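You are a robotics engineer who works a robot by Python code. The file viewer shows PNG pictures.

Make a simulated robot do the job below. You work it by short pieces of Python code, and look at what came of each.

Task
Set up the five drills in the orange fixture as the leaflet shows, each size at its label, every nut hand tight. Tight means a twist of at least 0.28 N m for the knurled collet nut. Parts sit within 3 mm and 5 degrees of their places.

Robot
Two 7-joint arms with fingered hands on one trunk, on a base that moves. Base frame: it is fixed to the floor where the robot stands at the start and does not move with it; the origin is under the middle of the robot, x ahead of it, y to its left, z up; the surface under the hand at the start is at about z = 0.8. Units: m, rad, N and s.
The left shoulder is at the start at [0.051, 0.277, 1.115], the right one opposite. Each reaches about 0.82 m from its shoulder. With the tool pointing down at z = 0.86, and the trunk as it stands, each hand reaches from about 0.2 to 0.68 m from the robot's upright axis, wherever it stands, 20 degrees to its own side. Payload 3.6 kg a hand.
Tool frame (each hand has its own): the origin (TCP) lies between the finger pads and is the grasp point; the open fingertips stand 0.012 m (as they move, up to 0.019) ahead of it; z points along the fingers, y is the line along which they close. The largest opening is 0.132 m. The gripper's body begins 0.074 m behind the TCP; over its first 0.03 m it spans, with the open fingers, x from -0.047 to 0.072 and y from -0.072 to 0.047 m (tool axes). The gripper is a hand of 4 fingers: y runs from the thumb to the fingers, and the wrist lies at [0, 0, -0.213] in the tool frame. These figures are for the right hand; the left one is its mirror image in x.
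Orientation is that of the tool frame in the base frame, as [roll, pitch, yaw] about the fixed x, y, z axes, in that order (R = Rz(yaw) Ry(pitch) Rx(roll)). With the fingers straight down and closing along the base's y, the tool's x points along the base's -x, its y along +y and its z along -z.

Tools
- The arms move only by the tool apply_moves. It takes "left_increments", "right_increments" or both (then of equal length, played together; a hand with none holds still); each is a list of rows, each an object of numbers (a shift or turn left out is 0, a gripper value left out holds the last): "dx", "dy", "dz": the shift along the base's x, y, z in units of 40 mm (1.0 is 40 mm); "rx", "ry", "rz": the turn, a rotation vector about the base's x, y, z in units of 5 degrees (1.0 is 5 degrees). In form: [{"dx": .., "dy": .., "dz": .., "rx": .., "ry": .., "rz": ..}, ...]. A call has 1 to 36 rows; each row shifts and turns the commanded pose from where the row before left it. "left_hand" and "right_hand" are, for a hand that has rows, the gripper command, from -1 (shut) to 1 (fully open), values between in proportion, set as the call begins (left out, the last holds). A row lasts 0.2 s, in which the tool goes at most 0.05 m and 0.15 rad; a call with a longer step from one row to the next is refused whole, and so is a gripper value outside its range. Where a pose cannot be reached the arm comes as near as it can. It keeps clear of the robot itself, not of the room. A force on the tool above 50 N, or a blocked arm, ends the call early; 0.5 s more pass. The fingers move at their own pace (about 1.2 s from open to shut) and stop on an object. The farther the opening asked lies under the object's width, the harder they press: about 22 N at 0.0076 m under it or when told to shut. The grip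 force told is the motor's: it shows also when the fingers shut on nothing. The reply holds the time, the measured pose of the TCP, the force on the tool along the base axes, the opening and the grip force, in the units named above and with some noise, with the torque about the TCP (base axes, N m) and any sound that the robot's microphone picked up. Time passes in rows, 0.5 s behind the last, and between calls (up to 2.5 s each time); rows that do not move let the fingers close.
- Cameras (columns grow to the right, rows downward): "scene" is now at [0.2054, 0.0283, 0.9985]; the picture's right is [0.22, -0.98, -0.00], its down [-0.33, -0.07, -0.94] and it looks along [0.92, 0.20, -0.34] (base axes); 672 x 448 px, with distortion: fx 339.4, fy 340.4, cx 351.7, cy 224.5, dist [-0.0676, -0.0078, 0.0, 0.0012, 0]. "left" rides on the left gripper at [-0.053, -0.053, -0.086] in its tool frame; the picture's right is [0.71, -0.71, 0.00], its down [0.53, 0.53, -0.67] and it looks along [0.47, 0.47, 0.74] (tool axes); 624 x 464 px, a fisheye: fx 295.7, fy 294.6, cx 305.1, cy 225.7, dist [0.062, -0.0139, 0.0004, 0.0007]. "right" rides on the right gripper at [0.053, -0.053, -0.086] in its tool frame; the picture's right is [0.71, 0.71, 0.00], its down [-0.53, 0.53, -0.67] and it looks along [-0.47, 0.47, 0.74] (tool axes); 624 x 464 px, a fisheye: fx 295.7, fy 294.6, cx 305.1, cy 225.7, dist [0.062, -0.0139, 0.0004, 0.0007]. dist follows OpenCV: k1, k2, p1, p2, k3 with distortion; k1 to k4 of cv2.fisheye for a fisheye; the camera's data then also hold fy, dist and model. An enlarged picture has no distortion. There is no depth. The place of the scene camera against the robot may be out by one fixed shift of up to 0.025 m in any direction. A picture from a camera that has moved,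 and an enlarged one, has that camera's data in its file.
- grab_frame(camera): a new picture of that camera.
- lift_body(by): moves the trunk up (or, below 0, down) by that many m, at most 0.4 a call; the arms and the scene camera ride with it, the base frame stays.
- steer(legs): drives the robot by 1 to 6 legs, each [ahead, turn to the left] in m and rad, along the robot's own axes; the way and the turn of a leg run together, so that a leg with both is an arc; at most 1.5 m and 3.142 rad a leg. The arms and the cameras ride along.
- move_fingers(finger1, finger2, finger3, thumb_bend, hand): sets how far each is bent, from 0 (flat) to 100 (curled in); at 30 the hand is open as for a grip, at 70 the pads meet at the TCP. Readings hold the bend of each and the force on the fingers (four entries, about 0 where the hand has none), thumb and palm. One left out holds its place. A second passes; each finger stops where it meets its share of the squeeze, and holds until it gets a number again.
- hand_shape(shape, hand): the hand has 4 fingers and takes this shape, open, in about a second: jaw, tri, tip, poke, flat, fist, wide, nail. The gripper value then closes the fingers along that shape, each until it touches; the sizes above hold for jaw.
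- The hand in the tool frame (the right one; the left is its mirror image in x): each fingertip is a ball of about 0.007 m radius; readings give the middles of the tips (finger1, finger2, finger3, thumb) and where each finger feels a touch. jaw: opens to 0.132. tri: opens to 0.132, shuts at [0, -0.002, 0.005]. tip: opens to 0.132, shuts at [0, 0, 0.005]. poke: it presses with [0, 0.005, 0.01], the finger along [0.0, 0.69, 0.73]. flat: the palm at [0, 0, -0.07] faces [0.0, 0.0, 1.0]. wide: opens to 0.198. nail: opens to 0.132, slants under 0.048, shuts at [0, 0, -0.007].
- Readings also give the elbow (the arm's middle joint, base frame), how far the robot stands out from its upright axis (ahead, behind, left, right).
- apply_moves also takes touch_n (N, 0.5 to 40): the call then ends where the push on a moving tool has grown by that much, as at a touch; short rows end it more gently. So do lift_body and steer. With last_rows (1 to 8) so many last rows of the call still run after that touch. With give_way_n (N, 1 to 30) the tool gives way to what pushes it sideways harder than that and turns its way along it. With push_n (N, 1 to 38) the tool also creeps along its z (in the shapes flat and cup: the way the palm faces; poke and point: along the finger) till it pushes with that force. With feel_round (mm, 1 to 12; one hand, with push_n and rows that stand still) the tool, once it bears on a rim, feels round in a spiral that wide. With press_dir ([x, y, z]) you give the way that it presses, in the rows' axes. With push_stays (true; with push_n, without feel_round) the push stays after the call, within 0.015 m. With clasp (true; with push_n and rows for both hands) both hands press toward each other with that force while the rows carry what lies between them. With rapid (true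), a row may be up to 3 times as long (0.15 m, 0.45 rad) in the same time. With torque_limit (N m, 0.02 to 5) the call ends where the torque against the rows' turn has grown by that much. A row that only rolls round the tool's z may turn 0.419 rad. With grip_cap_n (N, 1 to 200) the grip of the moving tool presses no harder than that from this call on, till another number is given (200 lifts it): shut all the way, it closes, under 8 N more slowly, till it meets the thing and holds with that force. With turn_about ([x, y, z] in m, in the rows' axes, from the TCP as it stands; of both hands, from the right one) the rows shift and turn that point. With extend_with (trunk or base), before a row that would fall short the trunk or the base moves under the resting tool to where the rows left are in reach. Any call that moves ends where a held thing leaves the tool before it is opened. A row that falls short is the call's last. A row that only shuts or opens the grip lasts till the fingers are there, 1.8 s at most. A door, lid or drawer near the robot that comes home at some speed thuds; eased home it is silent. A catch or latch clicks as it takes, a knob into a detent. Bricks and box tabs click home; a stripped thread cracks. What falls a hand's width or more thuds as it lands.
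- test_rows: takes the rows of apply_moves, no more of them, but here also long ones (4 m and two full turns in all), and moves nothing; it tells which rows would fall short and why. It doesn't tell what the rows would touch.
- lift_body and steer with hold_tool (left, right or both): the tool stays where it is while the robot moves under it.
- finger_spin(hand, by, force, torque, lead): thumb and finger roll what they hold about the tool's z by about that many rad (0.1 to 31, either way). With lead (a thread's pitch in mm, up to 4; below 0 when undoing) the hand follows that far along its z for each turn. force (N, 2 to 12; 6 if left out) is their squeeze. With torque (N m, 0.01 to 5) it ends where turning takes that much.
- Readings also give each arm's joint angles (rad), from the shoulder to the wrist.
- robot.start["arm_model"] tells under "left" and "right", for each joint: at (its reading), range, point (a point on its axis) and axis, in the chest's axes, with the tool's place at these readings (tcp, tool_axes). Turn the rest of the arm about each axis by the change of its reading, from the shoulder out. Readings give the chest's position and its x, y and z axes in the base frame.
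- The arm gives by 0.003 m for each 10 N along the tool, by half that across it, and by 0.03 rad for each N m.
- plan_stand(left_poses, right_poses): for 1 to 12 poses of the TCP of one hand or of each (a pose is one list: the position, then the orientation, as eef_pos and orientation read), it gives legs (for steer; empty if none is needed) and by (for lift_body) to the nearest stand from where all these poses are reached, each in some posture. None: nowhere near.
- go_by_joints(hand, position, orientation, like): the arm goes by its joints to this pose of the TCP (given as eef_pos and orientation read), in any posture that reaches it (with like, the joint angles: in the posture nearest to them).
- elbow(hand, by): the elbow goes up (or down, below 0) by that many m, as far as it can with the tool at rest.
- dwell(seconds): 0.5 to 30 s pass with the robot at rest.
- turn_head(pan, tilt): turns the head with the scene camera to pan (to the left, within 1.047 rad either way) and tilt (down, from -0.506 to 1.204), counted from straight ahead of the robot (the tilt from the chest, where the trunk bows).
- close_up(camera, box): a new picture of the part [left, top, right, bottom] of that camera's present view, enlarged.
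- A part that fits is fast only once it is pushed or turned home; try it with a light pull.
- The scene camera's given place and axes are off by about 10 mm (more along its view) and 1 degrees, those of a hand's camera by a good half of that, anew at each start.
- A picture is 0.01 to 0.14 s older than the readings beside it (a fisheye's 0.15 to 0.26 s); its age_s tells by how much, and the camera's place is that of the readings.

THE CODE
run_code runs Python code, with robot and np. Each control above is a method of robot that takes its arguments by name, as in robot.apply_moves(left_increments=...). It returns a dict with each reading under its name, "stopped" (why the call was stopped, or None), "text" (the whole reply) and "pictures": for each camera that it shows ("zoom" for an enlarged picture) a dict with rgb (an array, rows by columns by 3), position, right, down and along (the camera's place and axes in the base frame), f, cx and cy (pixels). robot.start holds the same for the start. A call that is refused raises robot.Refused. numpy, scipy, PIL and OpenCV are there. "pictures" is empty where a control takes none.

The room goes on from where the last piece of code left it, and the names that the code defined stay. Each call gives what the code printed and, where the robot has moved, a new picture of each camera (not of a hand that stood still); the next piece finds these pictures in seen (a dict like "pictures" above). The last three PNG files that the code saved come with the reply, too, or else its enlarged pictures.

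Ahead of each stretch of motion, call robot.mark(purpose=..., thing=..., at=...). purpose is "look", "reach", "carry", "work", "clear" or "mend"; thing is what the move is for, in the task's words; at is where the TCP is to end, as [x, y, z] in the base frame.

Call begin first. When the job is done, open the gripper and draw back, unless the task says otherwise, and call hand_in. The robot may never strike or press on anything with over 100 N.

Request:
begin()

```text
The code runs in /workdir/runs/start0.
time_s: 0.0
left_eef_pos: [0.411, 0.2723, 1.0907]
left_orientation: [-3.141, -0.002, 3.142]
left_contact_force: [0.7, 0.5, 0.4]
left_ft_torque: [0.01, -0.01, -0.02]
left_opening: 0.1318
left_grip_force: 0.0
left_shape: jaw
left_bend: [30.0, 30.0, 30.0, 30.0]
left_finger forces: [0.1, 0.0, 0.1, 0.0, 0.0, 0.0]
left_fingertips: [[-0.0729, 0.0, 0.0053], [0.0007, 0.073, 0.0048], [0.0736, -0.0004, 0.0054], [0.0003, -0.0733, 0.0054]]
left_joint angles: [1.491, 1.166, -0.761, 1.862, -1.258, 2.011, -0.45]
left_elbow: [0.2721, 0.4891, 1.1734]
right_eef_pos: [0.4065, -0.1013, 1.1742]
right_orientation: [-3.139, 0.0, -3.141]
right_contact_force: [-0.2, -0.1, 0.5]
right_ft_torque: [0.02, -0.01, -0.02]
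right_opening: 0.132
right_grip_force: 0.1
right_shape: jaw
right_bend: [30.0, 30.0, 30.0, 30.0]
right_finger forces: [0.1, 0.0, 0.0, 0.0, 0.0, 0.0]
right_fingertips: [[0.0714, -0.0008, 0.0048], [0.0, 0.0722, 0.0044], [-0.0726, -0.0002, 0.0047], [0.0003, -0.0728, 0.0055]]
right_joint angles: [1.93, 0.742, -0.958, 1.517, 1.986, -2.011, -0.215]
right_elbow: [0.3241, -0.3466, 1.2574]
trunk travel left (down, up): [-0.375, 0.301]
robot x, y, heading: [0.0005, -0.0012, 0.003]
stands out: [0.491, 0.257, 0.564, 0.417]
chest position: [0.0114, -0.0001, 1.0977]
chest axes: [[0.9987, 0.0, -0.0502], [0.0, 1.0, 0.0], [0.0502, 0.0, 0.9987]]
head pan, tilt: [0.218, 0.347]
at 0 s; pictures: scene, right, left
```

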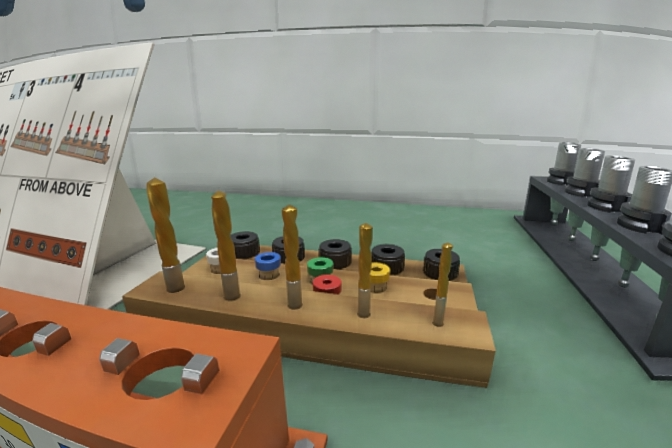

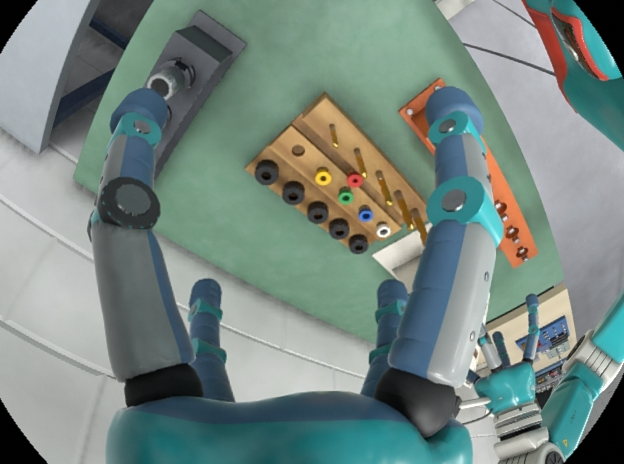

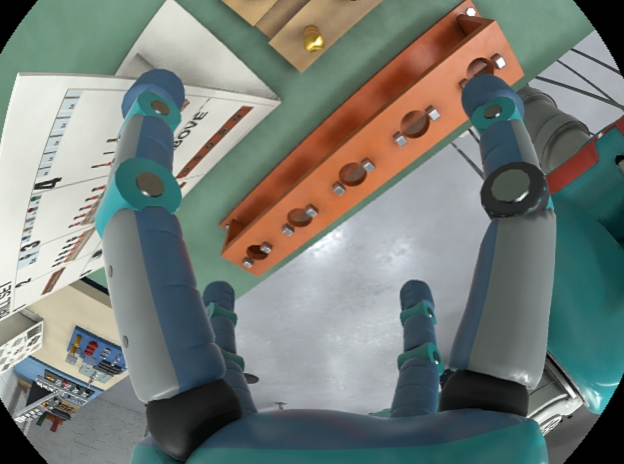

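```python
print(robot.start.keys())
for k,v in robot.start.items():
    if k not in('pictures','text'): print(k, v)
for c,p in robot.start['pictures'].items():
    print(c,{k:(v if k!='rgb' else v.shape) for k,v in p.items()})
r=robot.close_up(camera='scene',box=[0,30,200,330])
print(r['text'])
print({k:(v if k!='rgb' else v.shape) for k,v in r['pictures']['zoom'].items()})
```

```text
dict_keys(['stopped', 'text', 'time_s', 'left_eef_pos', 'left_orientation', 'left_contact_force', 'left_ft_torque', 'left_opening', 'left_grip_force', 'left_shape', 'left_bend', 'left_finger forces', 'left_fingertips', 'left_joint angles', 'left_elbow', 'right_eef_pos', 'right_orientation', 'right_contact_force', 'right_ft_torque', 'right_opening', 'right_grip_force', 'right_shape', 'right_bend', 'right_finger forces', 'right_fingertips', 'right_joint angles', 'right_elbow', 'trunk travel left (down, up)', 'robot x, y, heading', 'stands out', 'chest position', 'chest axes', 'head pan, tilt', 'pictures', 'arm_model'])
stopped None
time_s 0.0
left_eef_pos [0.411, 0.2723, 1.0907]
left_orientation [-3.141, -0.002, 3.142]
left_contact_force [0.7, 0.5, 0.4]
left_ft_torque [0.01, -0.01, -0.02]
left_opening 0.1318
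left_grip_force 0.0
left_shape jaw
left_bend [30.0, 30.0, 30.0, 30.0]
left_finger forces [0.1, 0.0, 0.1, 0.0, 0.0, 0.0]
left_fingertips [[-0.0729, 0.0, 0.0053], [0.0007, 0.073, 0.0048], [0.0736, -0.0004, 0.0054], [0.0003, -0.0733, 0.0054]]
left_joint angles [1.491, 1.166, -0.761, 1.862, -1.258, 2.011, -0.45]
left_elbow [0.2721, 0.4891, 1.1734]
right_eef_pos [0.4065, -0.1013, 1.1742]
right_orientation [-3.139, 0.0, -3.141]
right_contact_force [-0.2, -0.1, 0.5]
right_ft_torque [0.02, -0.01, -0.02]
right_opening 0.132
right_grip_force 0.1
right_shape jaw
right_bend [30.0, 30.0, 30.0, 30.0]
right_finger forces [0.1, 0.0, 0.0, 0.0, 0.0, 0.0]
right_fingertips [[0.0714, -0.0008, 0.0048], [0.0, 0.0722, 0.0044], [-0.0726, -0.0002, 0.0047], [0.0003, -0.0728, 0.0055]]
right_joint angles [1.93, 0.742, -0.958, 1.517, 1.986, -2.011, -0.215]
right_elbow [0.3241, -0.3466, 1.2574]
trunk travel left (down, up) [-0.375, 0.301]
robot x, y, heading [0.0005, -0.0012, 0.003]
stands out [0.491, 0.257, 0.564, 0.417]
chest position [0.0114, -0.0001, 1.0977]
chest axes [[0.9987, 0.0, -0.0502], [0.0, 1.0, 0.0], [0.0502, 0.0, 0.9987]]
head pan, tilt [0.218, 0.347]
arm_model {'left': {'at': [1.48981, 1.16675, -0.76061, 1.86296, -1.25873, 2.01079, -0.44942], 'range': [[-1.15192, 2.96706], [-0.40143, 2.56563], [-2.56563, 2.56563], [0.03491, 2.51327], [-2.86234, 2.86234], [-2.00713, 2.00713], [-3.00197, 3.00197]], 'point': [[0.0189, 0.2145, 0.0015], [0.0389, 0.2771, 0.0191], [0.0993, 0.3467, 0.0356], [0.2571, 0.4908, 0.0891], [0.3142, 0.4313, 0.1394], [0.387, 0.2717, 0.2266], [0.3897, 0.2717, 0.1717]], 'axis': [[0.0003, -0.9553, -0.2955], [0.08, -0.2946, 0.9523], [-0.645, -0.7436, -0.1759], [0.4954, -0.2317, -0.8372], [-0.3714, 0.8147, -0.4453], [0.8994, 0.4347, 0.0452], [-0.0503, 0.0001, 0.9987]], 'slides':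 [False, False, False, False, False, False, False], 'tcp': [0.3977, 0.2717, 0.014], 'tool_axes': [[-0.9987, -0.0003, -0.0503], [-0.0003, 1.0, -0.0001], [0.0503, -0.0001, -0.9987]]}, 'right': {'at': [1.92999, 0.74142, -0.95853, 1.51669, 1.98566, -2.01079, -0.21398], 'range': [[-1.15192, 2.96706], [-0.40143, 2.56563], [-2.56563, 2.56563], [0.03491, 2.51327], [-2.86234, 2.86234], [-2.00713, 2.00713], [-3.00197, 3.00197]], 'point': [[0.0189, -0.2146, 0.0015], [0.0377, -0.2746, 0.0274], [0.1169, -0.304, 0.0677], [0.3053, -0.3463, 0.1738], [0.3454, -0.2754, 0.2259], [0.3788, -0.1023, 0.3111], [0.3816, -0.1023, 0.2562]], 'axis': [[-0.0003, -0.9553, 0.2955], [0.3523, -0.2766, -0.8941], [0.8461, -0.3142, 0.4306], [-0.5182, -0.2955, 0.8026], [0.1704, 0.8839, 0.4355], [0.9759, -0.2126, 0.0496], [0.0508, 0.0004, -0.9987]], 'slides': [False, False, False, False, False, False, False], 'tcp': [0.3896, -0.1023, 0.0985], 'tool_axes': [[-0.9987, 0.0002, -0.0508], [0.0002, 1.0, 0.0004], [0.0508, 0.0004, -0.9987]]}}
scene {'position': array([0.2054, 0.0283, 0.9985]), 'right': array([ 2.161e-01, -9.764e-01, -2.000e-04]), 'down': array([-0.3326, -0.0735, -0.9402]), 'along': array([ 0.918 ,  0.2033, -0.3406]), 'f': 339.4, 'cx': 351.7, 'cy': 224.5, 'fy': 340.4, 'dist': array([-0.0676, -0.0078,  0.    ,  0.0012,  0.    ]), 'model': 'radial', 'age_s': 0.038, 'rgb': (448, 672, 3)}
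right {'position': array([ 0.3537, -0.1555,  1.2619]), 'right': array([-0.7071,  0.7071,  0.0016]), 'down': array([0.5263, 0.5249, 0.6689]), 'along': array([ 0.4721,  0.4738, -0.7433]), 'f': 295.7, 'cx': 305.1, 'cy': 225.7, 'fy': 294.6, 'dist': array([ 0.062 , -0.0139,  0.0004,  0.0007]), 'model': 'fisheye', 'age_s': 0.211, 'rgb': (464, 624, 3)}
left {'position': array([0.4643, 0.2196, 1.1756]), 'right': array([-7.072e-01, -7.070e-01,  5.000e-04]), 'down': array([-0.526 ,  0.5266,  0.6679]), 'along': array([-0.4725,  0.4721, -0.7443]), 'f': 295.7, 'cx': 305.1, 'cy': 225.7, 'fy': 294.6, 'dist': array([ 0.062 , -0.0139,  0.0004,  0.0007]), 'model': 'fisheye', 'age_s': 0.194, 'rgb': (464, 624, 3)}
1.26 times; it has an f, cx and cy of its own
{'position': array([0.2054, 0.0283, 0.9985]), 'right': array([ 2.161e-01, -9.764e-01, -2.000e-04]), 'down': array([-0.3326, -0.0735, -0.9402]), 'along': array([ 0.918 ,  0.2033, -0.3406]), 'f': 427.4, 'cx': 588.5, 'cy': 296.5, 'age_s': 0.038, 'rgb': (448, 672, 3)}
at 0 s; pictures: 002_zoom.png
```

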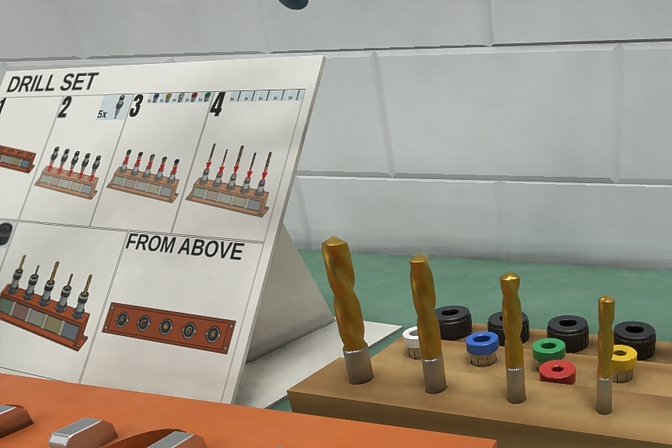

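```python
from PIL import Image
S0=robot.start['pictures']
robot.mark(purpose='look',thing='leaflet',at=[0.411,0.272,1.091])
r=robot.turn_head(pan=0.85,tilt=0.35)
print(r['text'])
p=r['pictures']
print(p.keys())
```

```text
time_s: 1.4
left_eef_pos: [0.4107, 0.2721, 1.0887]
left_orientation: [-3.141, -0.002, 3.142]
left_contact_force: [0.8, -1.1, 0.4]
left_ft_torque: [0.02, 0.01, 0.02]
left_opening: 0.1318
left_grip_force: 0.2
left_shape: jaw
left_bend: [30.0, 30.0, 30.0, 30.0]
left_finger forces: [0.0, 0.1, 0.0, 0.0, 0.0, 0.0]
left_fingertips: [[-0.0729, 0.0, 0.0053], [0.0007, 0.073, 0.0048], [0.0736, -0.0004, 0.0054], [0.0003, -0.0733, 0.0054]]
left_joint angles: [1.489, 1.166, -0.761, 1.864, -1.26, 2.009, -0.449]
left_elbow: [0.2716, 0.4923, 1.1716]
right_eef_pos: [0.406, -0.103, 1.1747]
right_orientation: [-3.139, -0.002, -3.141]
right_contact_force: [0.0, -0.1, -0.3]
right_ft_torque: [-0.02, -0.01, -0.01]
right_opening: 0.132
right_grip_force: 0.1
right_shape: jaw
right_bend: [30.0, 30.0, 30.0, 30.0]
right_finger forces: [0.0, 0.0, 0.0, 0.1, 0.0, 0.0]
right_fingertips: [[0.0714, -0.0008, 0.0048], [0.0, 0.0722, 0.0044], [-0.0726, -0.0002, 0.0047], [0.0003, -0.0728, 0.0055]]
right_joint angles: [1.929, 0.742, -0.958, 1.518, 1.986, -2.011, -0.215]
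right_elbow: [0.3246, -0.3475, 1.2583]
trunk travel left (down, up): [-0.375, 0.301]
robot x, y, heading: [0.0005, -0.0012, 0.003]
stands out: [0.491, 0.257, 0.564, 0.418]
chest position: [0.0114, -0.0001, 1.0977]
chest axes: [[0.9987, 0.0, -0.0502], [0.0, 1.0, 0.0], [0.0502, 0.0, 0.9987]]
head pan, tilt: [0.852, 0.349]
dict_keys([])
at 1 s; pictures: scene
```

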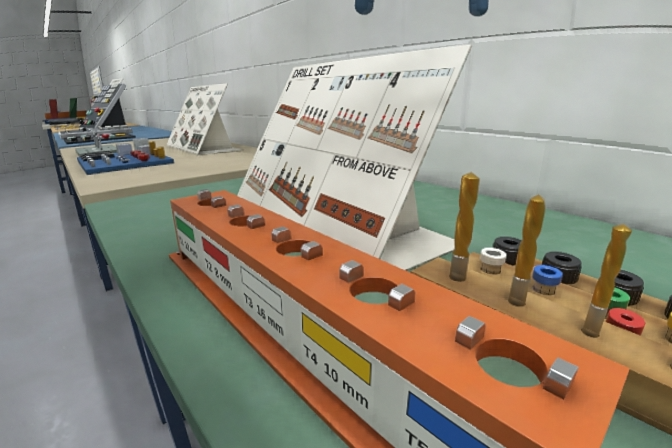

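```python
S1=seen['scene']
print({k:(v if k!='rgb' else v.shape) for k,v in S1.items()})
def zoom(cam,box,name=None):
    r=robot.close_up(camera=cam,box=[int(b) for b in box])
    z=r['pictures']['zoom']
    if name: Image.fromarray(z['rgb']).save(name+'.png')
    return z
Z1=zoom('scene',[230,40,480,260],'a')
Z2=zoom('scene',[270,60,380,140],'b')
Z3=zoom('scene',[340,55,460,160],'c')
```

```text
{'position': array([0.1638, 0.0984, 0.9982]), 'right': array([ 7.519e-01, -6.593e-01, -7.000e-04]), 'down': array([-0.2264, -0.2573, -0.9394]), 'along': array([ 0.6192,  0.7065, -0.3427]), 'f': 339.4, 'cx': 351.7, 'cy': 224.5, 'fy': 340.4, 'dist': array([-0.0676, -0.0078,  0.    ,  0.0012,  0.    ]), 'model': 'radial', 'age_s': 0.027, 'rgb': (448, 672, 3)}
at 1 s; pictures: a.png, b.png, c.png
```

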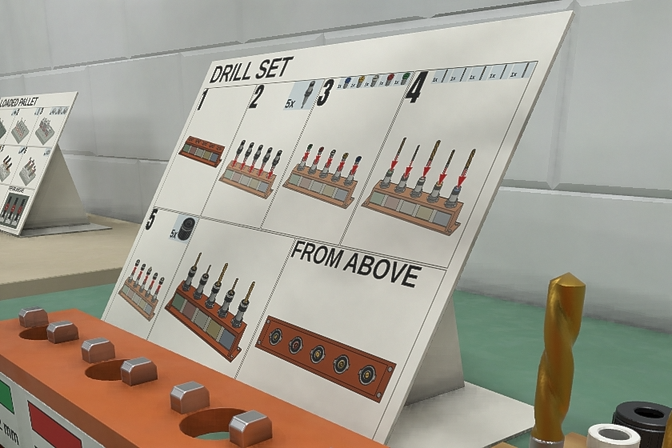

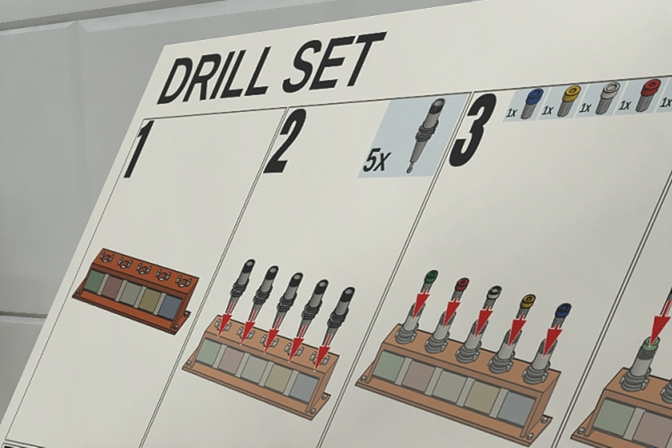

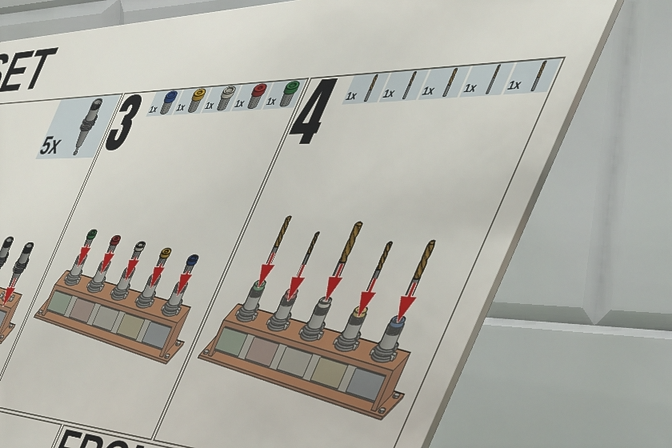

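```python
Z4=zoom('scene',[235,135,335,220],'a')
Z5=zoom('scene',[165,200,325,350],'b')
Z6=zoom('scene',[290,300,560,480],'c')
```

```text
Traceback (most recent call last):
  File "code4", line 4, in <module>
    Z6=zoom('scene',[290,300,560,480],'c')
  File "code3", line 5, in zoom
    r=robot.close_up(camera=cam,box=[int(b) for b in box])
Refused: 480 is not a number from 0 to 448
at 1 s; pictures: a.png, b.png
```

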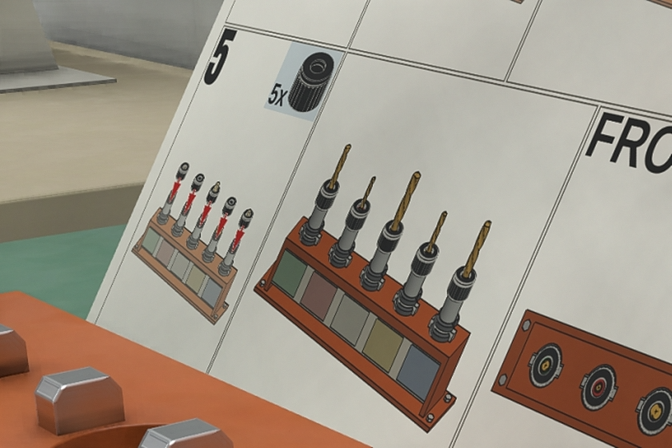

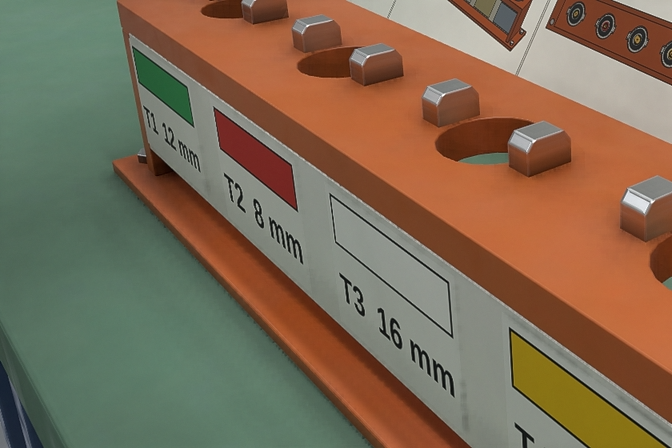

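```python
Z6=zoom('scene',[330,260,630,448],'a')
Z7=zoom('scene',[440,160,672,345],'b')
Z8=zoom('scene',[305,150,405,245],'c')
```

```text
at 1 s; pictures: a.png, b.png, c.png
```

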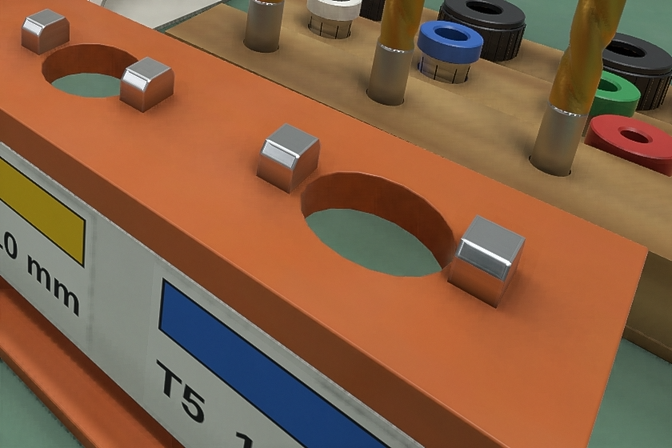

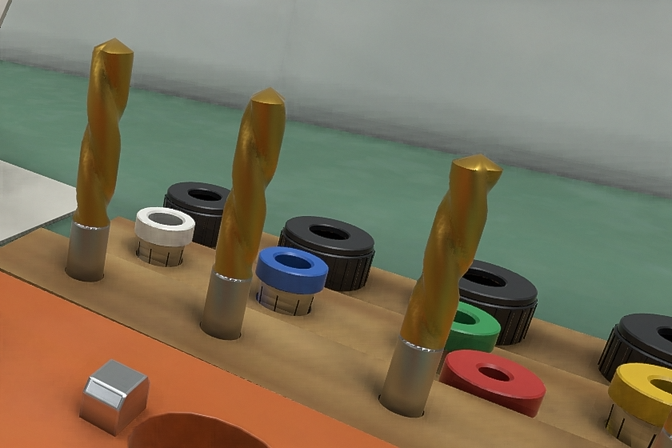

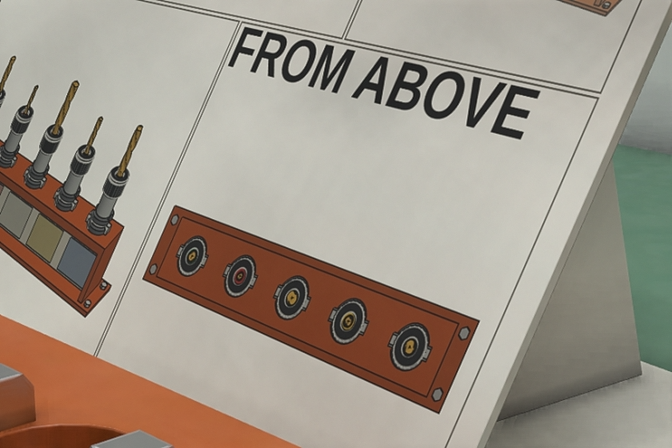

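```python
R1=zoom('right',[240,85,440,265],'a')
R2=zoom('right',[300,150,390,225],'b')
R3=zoom('right',[110,5,260,150],'c')
print({k:(v if k!='rgb' else v.shape) for k,v in R1.items()})
```

```text
{'position': array([ 0.3538, -0.1559,  1.2615]), 'right': array([-0.7067,  0.7075,  0.0011]), 'down': array([0.5268, 0.5254, 0.6682]), 'along': array([ 0.4722,  0.4728, -0.744 ]), 'f': 822.6, 'cx': 196.1, 'cy': 477.2, 'age_s': 0.2, 'rgb': (624, 624, 3)}
at 1 s; pictures: a.png, b.png, c.png
```

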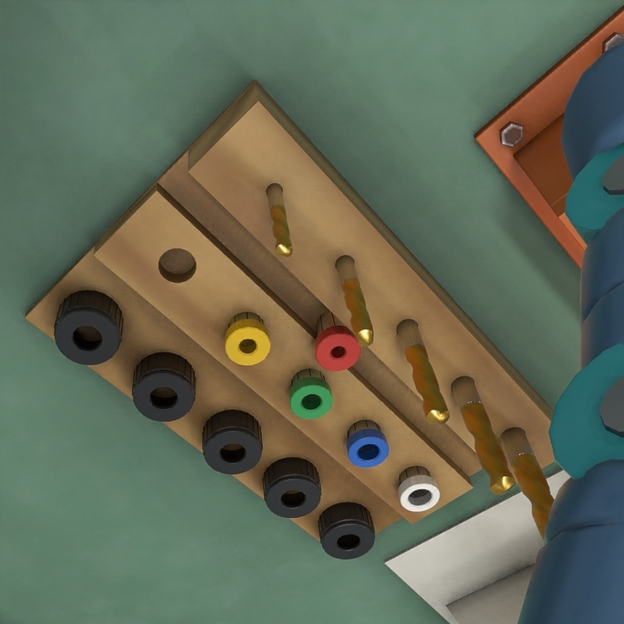

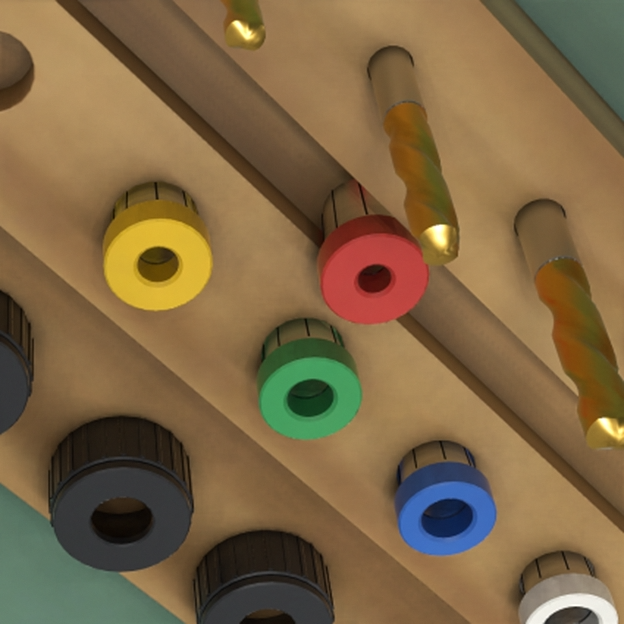

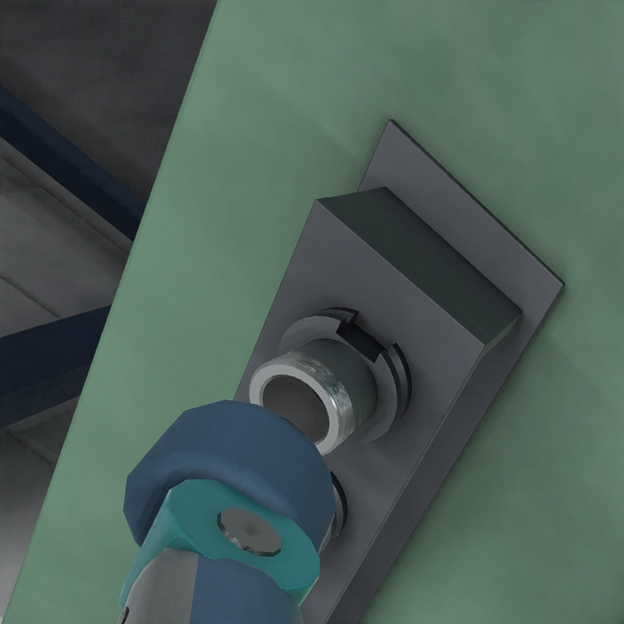

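```python
R0=robot.grab_frame(camera='right')['pictures']['right']
L0=robot.grab_frame(camera='left')['pictures']['left']
robot.mark(purpose='look',thing='holders in the rack',at=[0.406,-0.103,1.175])
r=robot.turn_head(pan=-0.35,tilt=0.35)
S2=robot.grab_frame(camera='scene')['pictures']['scene']
print({k:(v if k!='rgb' else v.shape) for k,v in S2.items()})
```

```text
{'position': array([ 0.2004, -0.0449,  0.9981]), 'right': array([-3.439e-01, -9.390e-01,  3.000e-04]), 'down': array([-0.3221,  0.1176, -0.9394]), 'along': array([ 0.882 , -0.3232, -0.343 ]), 'f': 339.4, 'cx': 351.7, 'cy': 224.5, 'fy': 340.4, 'dist': array([-0.0676, -0.0078,  0.    ,  0.0012,  0.    ]), 'model': 'radial', 'age_s': 0.031, 'rgb': (448, 672, 3)}
at 3 s; pictures: scene
```

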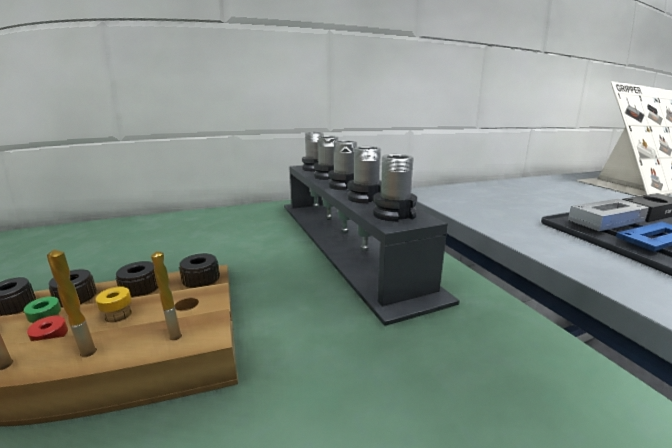

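```python
Z9=zoom('scene',[275,120,470,330],'a')
Z10=zoom('scene',[340,140,440,230],'b')
Z11=zoom('scene',[290,122,385,205],'c')
```

```text
at 3 s; pictures: a.png, b.png, c.png
```

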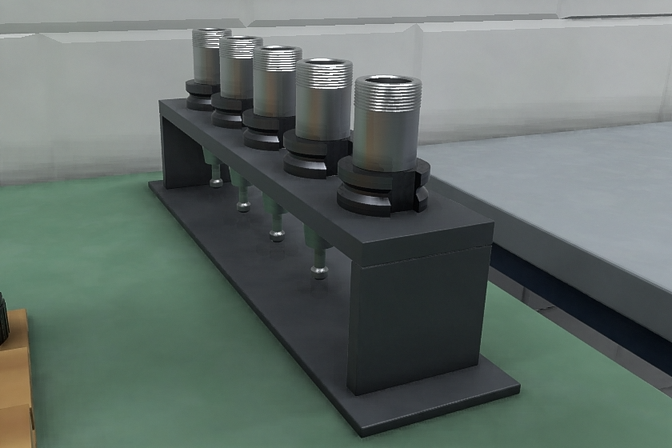

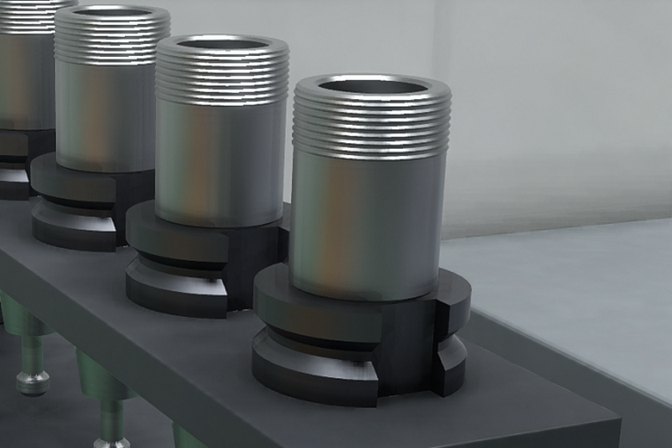

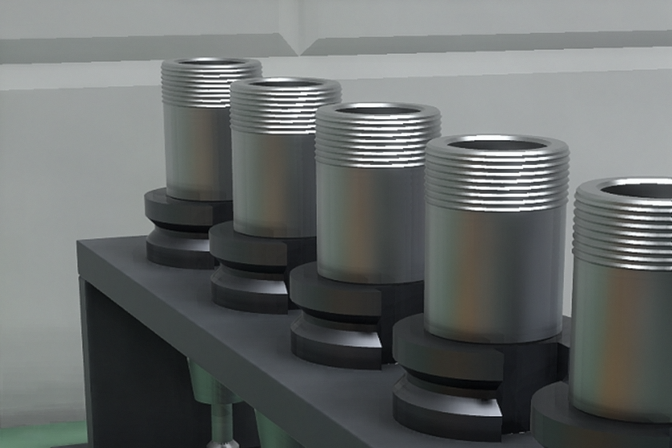

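```python
import cv2, pickle
from scipy.spatial.transform import Rotation as Rot
from scipy.optimize import least_squares
np.set_printoptions(precision=4,suppress=True,linewidth=160)
def camR(c): 
    M=np.array([c['right'],c['down'],c['along']],float).T
    u,s,vt=np.linalg.svd(M); return u@vt
def Kof(c): return np.array([[c['f'],0,c['cx']],[0,c.get('fy',c['f']),c['cy']],[0,0,1.]])
def ray_cam(c,uv):
    uv=np.array(uv,float).reshape(-1,1,2); K=Kof(c); m=c.get('model')
    if m=='fisheye':
        xy=(uv[:,0]-[c['cx'],c['cy']])/[K[0,0],K[1,1]]
        td=np.linalg.norm(xy,axis=1); t=td.copy(); k=c['dist']
        for _ in range(20):
            t=t-(t*(1+k[0]*t**2+k[1]*t**4+k[2]*t**6+k[3]*t**8)-td)/(1+3*k[0]*t**2+5*k[1]*t**4+7*k[2]*t**6+9*k[3]*t**8)
        d=np.c_[xy/np.maximum(td,1e-9)[:,None]*np.sin(t)[:,None],np.cos(t)]
        return d
    if m=='radial': xy=cv2.undistortPointsIter(uv,K,np.array(c['dist'],float),None,None,(3,50,1e-9))[:,0]
    else: xy=(uv[:,0]-[c['cx'],c['cy']])/[K[0,0],K[1,1]]
    d=np.c_[xy,np.ones(len(xy))]; return d/np.linalg.norm(d,axis=1)[:,None]
def ray(c,uv): return (camR(c)@ray_cam(c,uv).T).T
def proj_cam(c,X):
    X=np.array(X,float).reshape(-1,3); K=Kof(c); m=c.get('model')
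    if m=='fisheye':
        r=np.linalg.norm(X[:,:2],axis=1); t=np.arctan2(r,X[:,2]); k=c['dist']
        td=t*(1+k[0]*t**2+k[1]*t**4+k[2]*t**6+k[3]*t**8)
        xy=X[:,:2]/np.maximum(r,1e-9)[:,None]*td[:,None]
    else:
        xy=X[:,:2]/X[:,2:]
        if m=='radial':
            k1,k2,p1,p2,k3=c['dist']; x,y=xy.T; r2=x*x+y*y; g=1+k1*r2+k2*r2**2+k3*r2**3
            xy=np.c_[x*g+2*p1*x*y+p2*(r2+2*x*x),y*g+p1*(r2+2*y*y)+2*p2*x*y]
    return xy*[K[0,0],K[1,1]]+[c['cx'],c['cy']]
def proj(c,P): return proj_cam(c,(np.array(P,float).reshape(-1,3)-c['position'])@camR(c))
def onz(c,uv,z):
    d=ray(c,uv); t=(z-c['position'][2])/d[:,2]; o=c['position']+d*t[:,None]
    return o[0] if len(o)==1 else o
def tri(obs):
    A=np.zeros((3,3));b=np.zeros(3)
    for c,uv in obs:
        d=ray(c,uv)[0];M=np.eye(3)-np.outer(d,d);A+=M;b+=M@c['position']
    P=np.linalg.solve(A,b)
    return P,[float(np.round(np.linalg.norm(np.cross(P-c['position'],ray(c,uv)[0]))*1000,1)) for c,uv in obs]
Sa=S0['scene']
print('drill8 tip',tri([(Sa,(447,243)),(S2,(157,252)),(R1,(284,250))]))
print('drill8 base',tri([(Sa,(439,324)),(S2,(175,337)),(R1,(274,190))]))
print('drill10 tip',tri([(Sa,(365,224)),(S2,(55,251)),(R1,(366,338))]))
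print('drill12 tip',tri([(Sa,(289,205)),(S1,(623,225)),(R1,(439,417))]))
print('drill14 tip',tri([(Sa,(219,192)),(S1,(538,194)),(R1,(503,485))]))
print('drill16 tip',tri([(Sa,(155,177)),(S1,(471,172)),(L0,(313,43))]))
print('yellow',tri([(Sa,(377,268)),(S2,(113,295)),(R1,(247,346))]))
print('green',tri([(Sa,(320,262)),(S2,(42,305)),(R1,(311,401))]))
print('red',tri([(Sa,(327,281)),(S2,(47,325)),(R1,(338,351))]))
print('blue',tri([(Sa,(267,257)),(S1,(547,272)),(R1,(368,451))]))
print('white',tri([(S1,(493,254)),(R1,(420,494))]))
print('nut5',tri([(Sa,(441,256)),(S2,(199,261)),(R1,(87,335))]))
print('nut1',tri([(Sa,(244,237)),(S1,(508,242)),(R1,(348,540))]))
print('holder1 top',tri([(S2,(397,157)),(R3,(294,405))]))
print('rack corner',tri([(Z9,(362,435)),(R3,(564,285))]),tri([(Z9,(520,391)),(R3,(391,120))]))
print('T5 hole',tri([(Sa,(158,373)),(S1,(511,362)),(L0,(481,69))]))
print('T4 hole',tri([(S1,(374,290)),(L0,(416,123))]))
print('T3 hole',tri([(S1,(294,246)),(L0,(353,174))]))
print('T2 hole',tri([(S1,(243,220)),(L0,(299,217))]))
print('T1 hole',tri([(S1,(209,202)),(L0,(258,252))]))
```

```text
drill8 tip (array([0.453 , 0.0082, 0.8966]), [1.0, 4.4, 5.1])
drill8 base (array([0.4534, 0.0087, 0.8225]), [1.1, 4.9, 4.2])
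drill10 tip (array([0.4515, 0.0711, 0.907 ]), [1.8, 5.1, 6.6])
drill12 tip (array([0.4522, 0.1317, 0.9173]), [4.2, 2.3, 6.4])
drill14 tip (array([0.4509, 0.1933, 0.9257]), [4.5, 4.0, 8.2])
drill16 tip (array([0.4349, 0.2428, 0.9412]), [3.2, 5.7, 8.6])
yellow (array([0.5296, 0.0715, 0.8288]), [2.1, 5.2, 6.4])
green (array([0.5281, 0.1338, 0.8294]), [3.1, 5.3, 7.9])
red (array([0.4916, 0.1154, 0.8287]), [2.3, 5.2, 7.2])
blue (array([0.5299, 0.1963, 0.8273]), [5.2, 2.3, 7.5])
white (array([0.5291, 0.2563, 0.8248]), [5.7, 5.7])
nut5 (array([ 0.601 , -0.0004,  0.8183]), [3.0, 3.8, 6.7])
nut1 (array([0.6015, 0.2693, 0.8171]), [4.1, 5.4, 9.1])
holder1 top (array([ 0.5242, -0.2164,  0.9418]), [1.4, 1.4])
rack corner (array([ 0.4575, -0.1755,  0.7857]), [0.3, 0.3]) (array([ 0.4619, -0.2679,  0.7868]), [0.5, 0.5])
T5 hole (array([0.3015, 0.1349, 0.8865]), [4.4, 6.9, 10.9])
T4 hole (array([0.2978, 0.2211, 0.8869]), [6.7, 6.7])
T3 hole (array([0.2949, 0.3103, 0.8874]), [5.5, 5.5])
T2 hole (array([0.2923, 0.4013, 0.8858]), [5.0, 5.0])
T1 hole (array([0.2889, 0.49  , 0.886 ]), [4.1, 4.1])
at 3 s; pictures: none, as the robot has not moved
```

```python
for nm,uv in dict(h1=(371,84),h2=(224,42)).items(): print(nm,onz(Z10,uv,0.9418))
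for nm,uv in dict(h2=(497,144),h3=(378,108),h4=(286,81),h5=(212,62)).items(): print(nm,onz(Z11,uv,0.9418))
print('rack top corners',onz(Z9,[(362,241),(494,222),(159,100)],0.875))
print(tri([(Z9,(362,241)),(R3,(485,346))]),tri([(Z9,(494,222)),(R3,(316,200))]))
def pose(p,yaw=np.pi): return list(p)+[np.pi,0,yaw]
for x in (0.524,0.6,0.68,0.76,0.84):
    print(x,robot.plan_stand(right_poses=[pose([x,-0.217,0.92]),pose([x,-0.217,1.05])])['text'])
for y in (0.135,0.22,0.31,0.40,0.49):
    print(y,'R',robot.plan_stand(right_poses=[pose([0.295,y,0.93],-np.pi/2),pose([0.295,y,1.06],-np.pi/2)])['text'])
    print(y,'L',robot.plan_stand(left_poses=[pose([0.295,y,0.93]),pose([0.295,y,1.12])])['text'])
L1=zoom('left',[215,0,535,280],'a')
L2=zoom('left',[380,85,455,160],'b')
```

```text
h1 [ 0.5283 -0.2173  0.9418]
h2 [ 0.6033 -0.2141  0.9418]
h2 [ 0.6009 -0.2126  0.9418]
h3 [ 0.681  -0.2107  0.9418]
h4 [ 0.761  -0.2081  0.9418]
h5 [ 0.8333 -0.2027  0.9418]
rack top corners [[ 0.4824 -0.1836  0.875 ]
 [ 0.4832 -0.2573  0.875 ]
 [ 0.8785 -0.16    0.875 ]]
(array([ 0.479 , -0.1824,  0.8763]), [0.4, 0.4]) (array([ 0.4829, -0.2562,  0.8753]), [0.6, 0.6])
0.524 legs: [[0.075, 0.0]]
by: 0.0
0.6 legs: [[0.075, 0.0], [0.0, 0.262]]
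by: 0.0
0.68 legs: [[0.075, 0.0], [0.0, 0.524]]
by: 0.0
0.76 legs: [[0.075, 0.0], [0.0, 1.047]]
by: 0.0
0.84 legs: [[0.0, -0.785], [0.1061, 0.0], [0.0, 1.833]]
by: 0.0
0.135 R legs: [[0.0, -1.571], [-0.075, 0.0], [0.0, 1.571]]
by: 0.0
0.135 L legs: []
by: 0.0
0.22 R legs: [[0.0, -1.571], [-0.15, 0.0], [0.0, 1.571]]
by: 0.0
0.22 L legs: []
by: 0.0
0.31 R legs: [[0.0, -1.571], [-0.225, 0.0], [0.0, 1.571]]
by: 0.0
0.31 L legs: []
by: 0.0
0.4 R legs: [[0.0, -1.571], [-0.3, 0.0], [0.0, 1.571]]
by: 0.0
0.4 L legs: []
by: 0.0
0.49 R legs: [[0.0, 1.374], [0.3824, 0.0], [0.0, -1.374]]
by: 0.0
0.49 L legs: []
by: 0.0
at 3 s; pictures: scene, a.png, b.png
```

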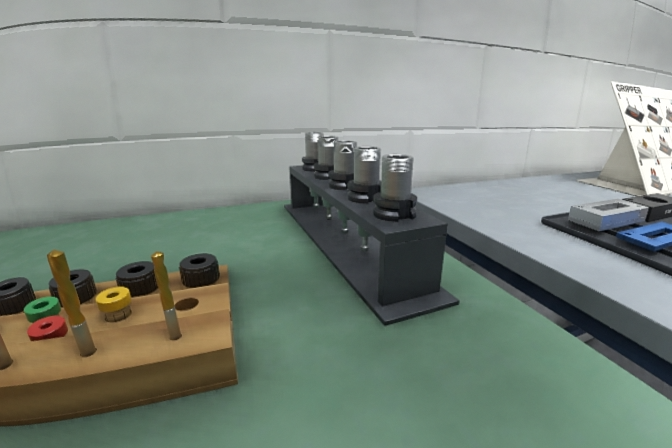

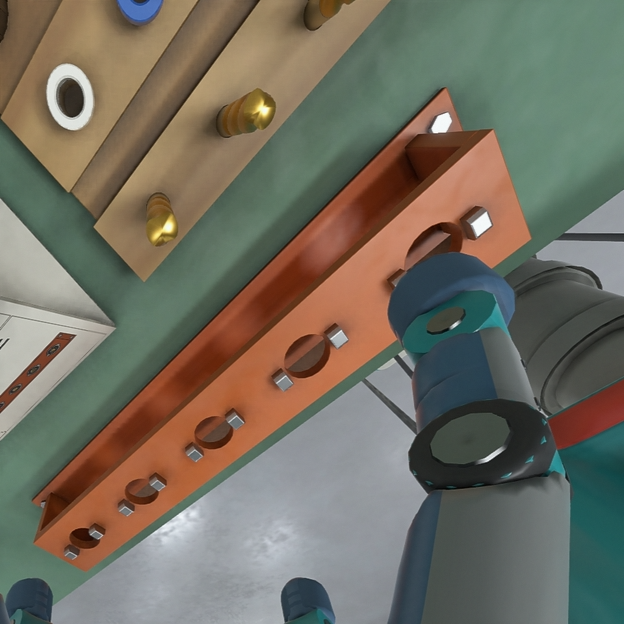

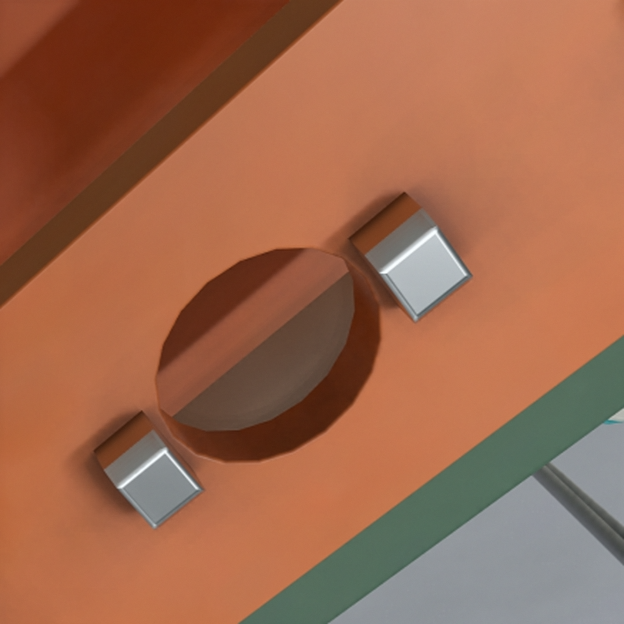

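```python
a=zoom('left',[420,20,624,464],'a')
b=zoom('right',[420,0,624,300],'b')
c=zoom('right',[0,0,250,300],'c')
print('table edge L0',onz(L0,[(200,300),(300,250),(530,80),(560,58)],0.79))
print('table edge L1',onz(L1,[(60,595),(230,470),(360,385),(610,200)],0.79))
print('table edge R0',onz(R0,[(435,0),(470,55),(520,150),(555,260)],0.79))
print('table right edge R0',onz(R0,[(155,0),(110,80),(75,180)],0.79))
print('table back edge R0',onz(R0,[(130,230),(250,290),(370,335)],0.79))
print('table edge S1',onz(S1,[(85,207),(120,300),(190,448)],0.79))
```

```text
table edge L0 [[ 0.2282  0.8145  0.79  ]
 [ 0.1829  0.5136  0.79  ]
 [ 0.1911  0.0313  0.79  ]
 [ 0.1905 -0.0338  0.79  ]]
table edge L1 [[ 0.1764  0.7159  0.79  ]
 [ 0.1864  0.3562  0.79  ]
 [ 0.1801  0.1937  0.79  ]
 [ 0.1894 -0.0129  0.79  ]]
table edge R0 [[ 0.2028 -0.0369  0.79  ]
 [ 0.2044  0.0699  0.79  ]
 [ 0.2004  0.3054  0.79  ]
 [ 0.2032  0.8     0.79  ]]
table right edge R0 [[ 0.4905 -0.3337  0.79  ]
 [ 0.6508 -0.3313  0.79  ]
 [ 0.9182 -0.3171  0.79  ]]
table back edge R0 [[ 0.9608 -0.1451  0.79  ]
 [ 0.928   0.2048  0.79  ]
 [ 0.8568  0.6668  0.79  ]]
table edge S1 [[0.169  1.0049 0.79  ]
 [0.1751 0.514  0.79  ]
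 [0.1809 0.2785 0.79  ]]
at 3 s; pictures: a.png, b.png, c.png
```

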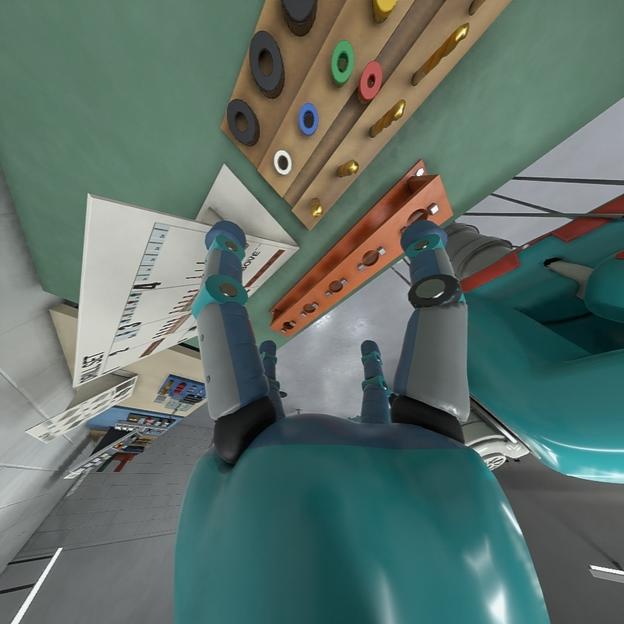

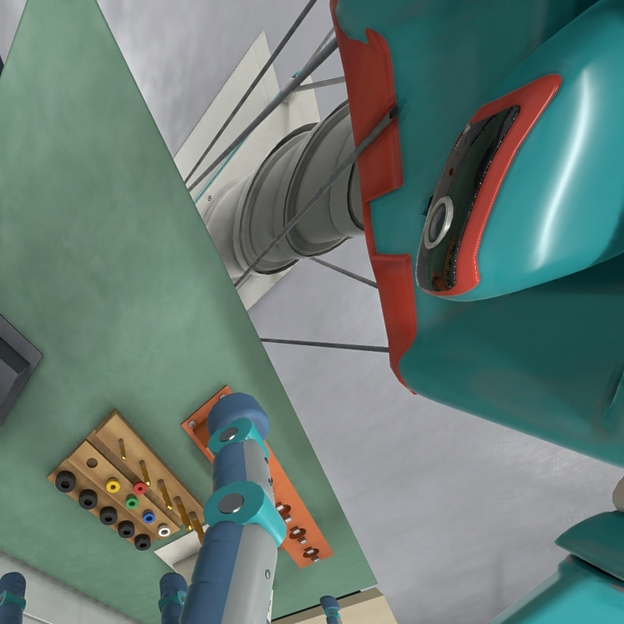

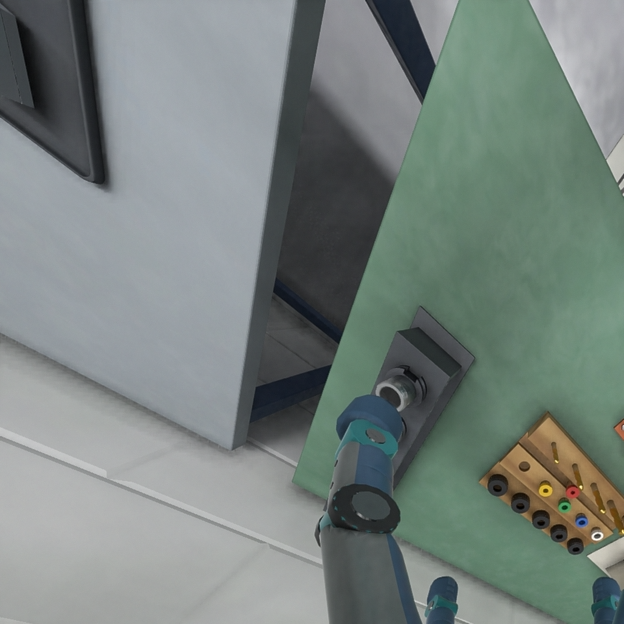

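```python
Ba=zoom('left',[500,0,624,230],'a')
Bb=zoom('right',[430,0,600,130],'b')
Bc=zoom('right',[500,40,624,260],'c')
for z in (Ba,Bb,Bc): print({k:(v if k!='rgb' else v.shape) for k,v in z.items()})
```

```text
{'position': array([0.4646, 0.2191, 1.1736]), 'right': array([-0.7069, -0.7073,  0.001 ]), 'down': array([-0.5251,  0.5258,  0.6692]), 'along': array([-0.4739,  0.4725, -0.7431]), 'f': 287.9, 'cx': 6.3, 'cy': 617.4, 'age_s': 0.187, 'rgb': (624, 624, 3)}
{'position': array([ 0.3538, -0.1559,  1.2614]), 'right': array([-0.7068,  0.7074,  0.001 ]), 'down': array([0.5268, 0.5255, 0.6681]), 'along': array([ 0.4721,  0.4728, -0.744 ]), 'f': 348.2, 'cx': -122.9, 'cy': 746.5, 'age_s': 0.203, 'rgb': (624, 624, 3)}
{'position': array([ 0.3538, -0.1559,  1.2614]), 'right': array([-0.7068,  0.7074,  0.001 ]), 'down': array([0.5268, 0.5255, 0.6681]), 'along': array([ 0.4721,  0.4728, -0.744 ]), 'f': 268.5, 'cx': 47.9, 'cy': 575.7, 'age_s': 0.203, 'rgb': (624, 624, 3)}
at 3 s; pictures: a.png, b.png, c.png
```

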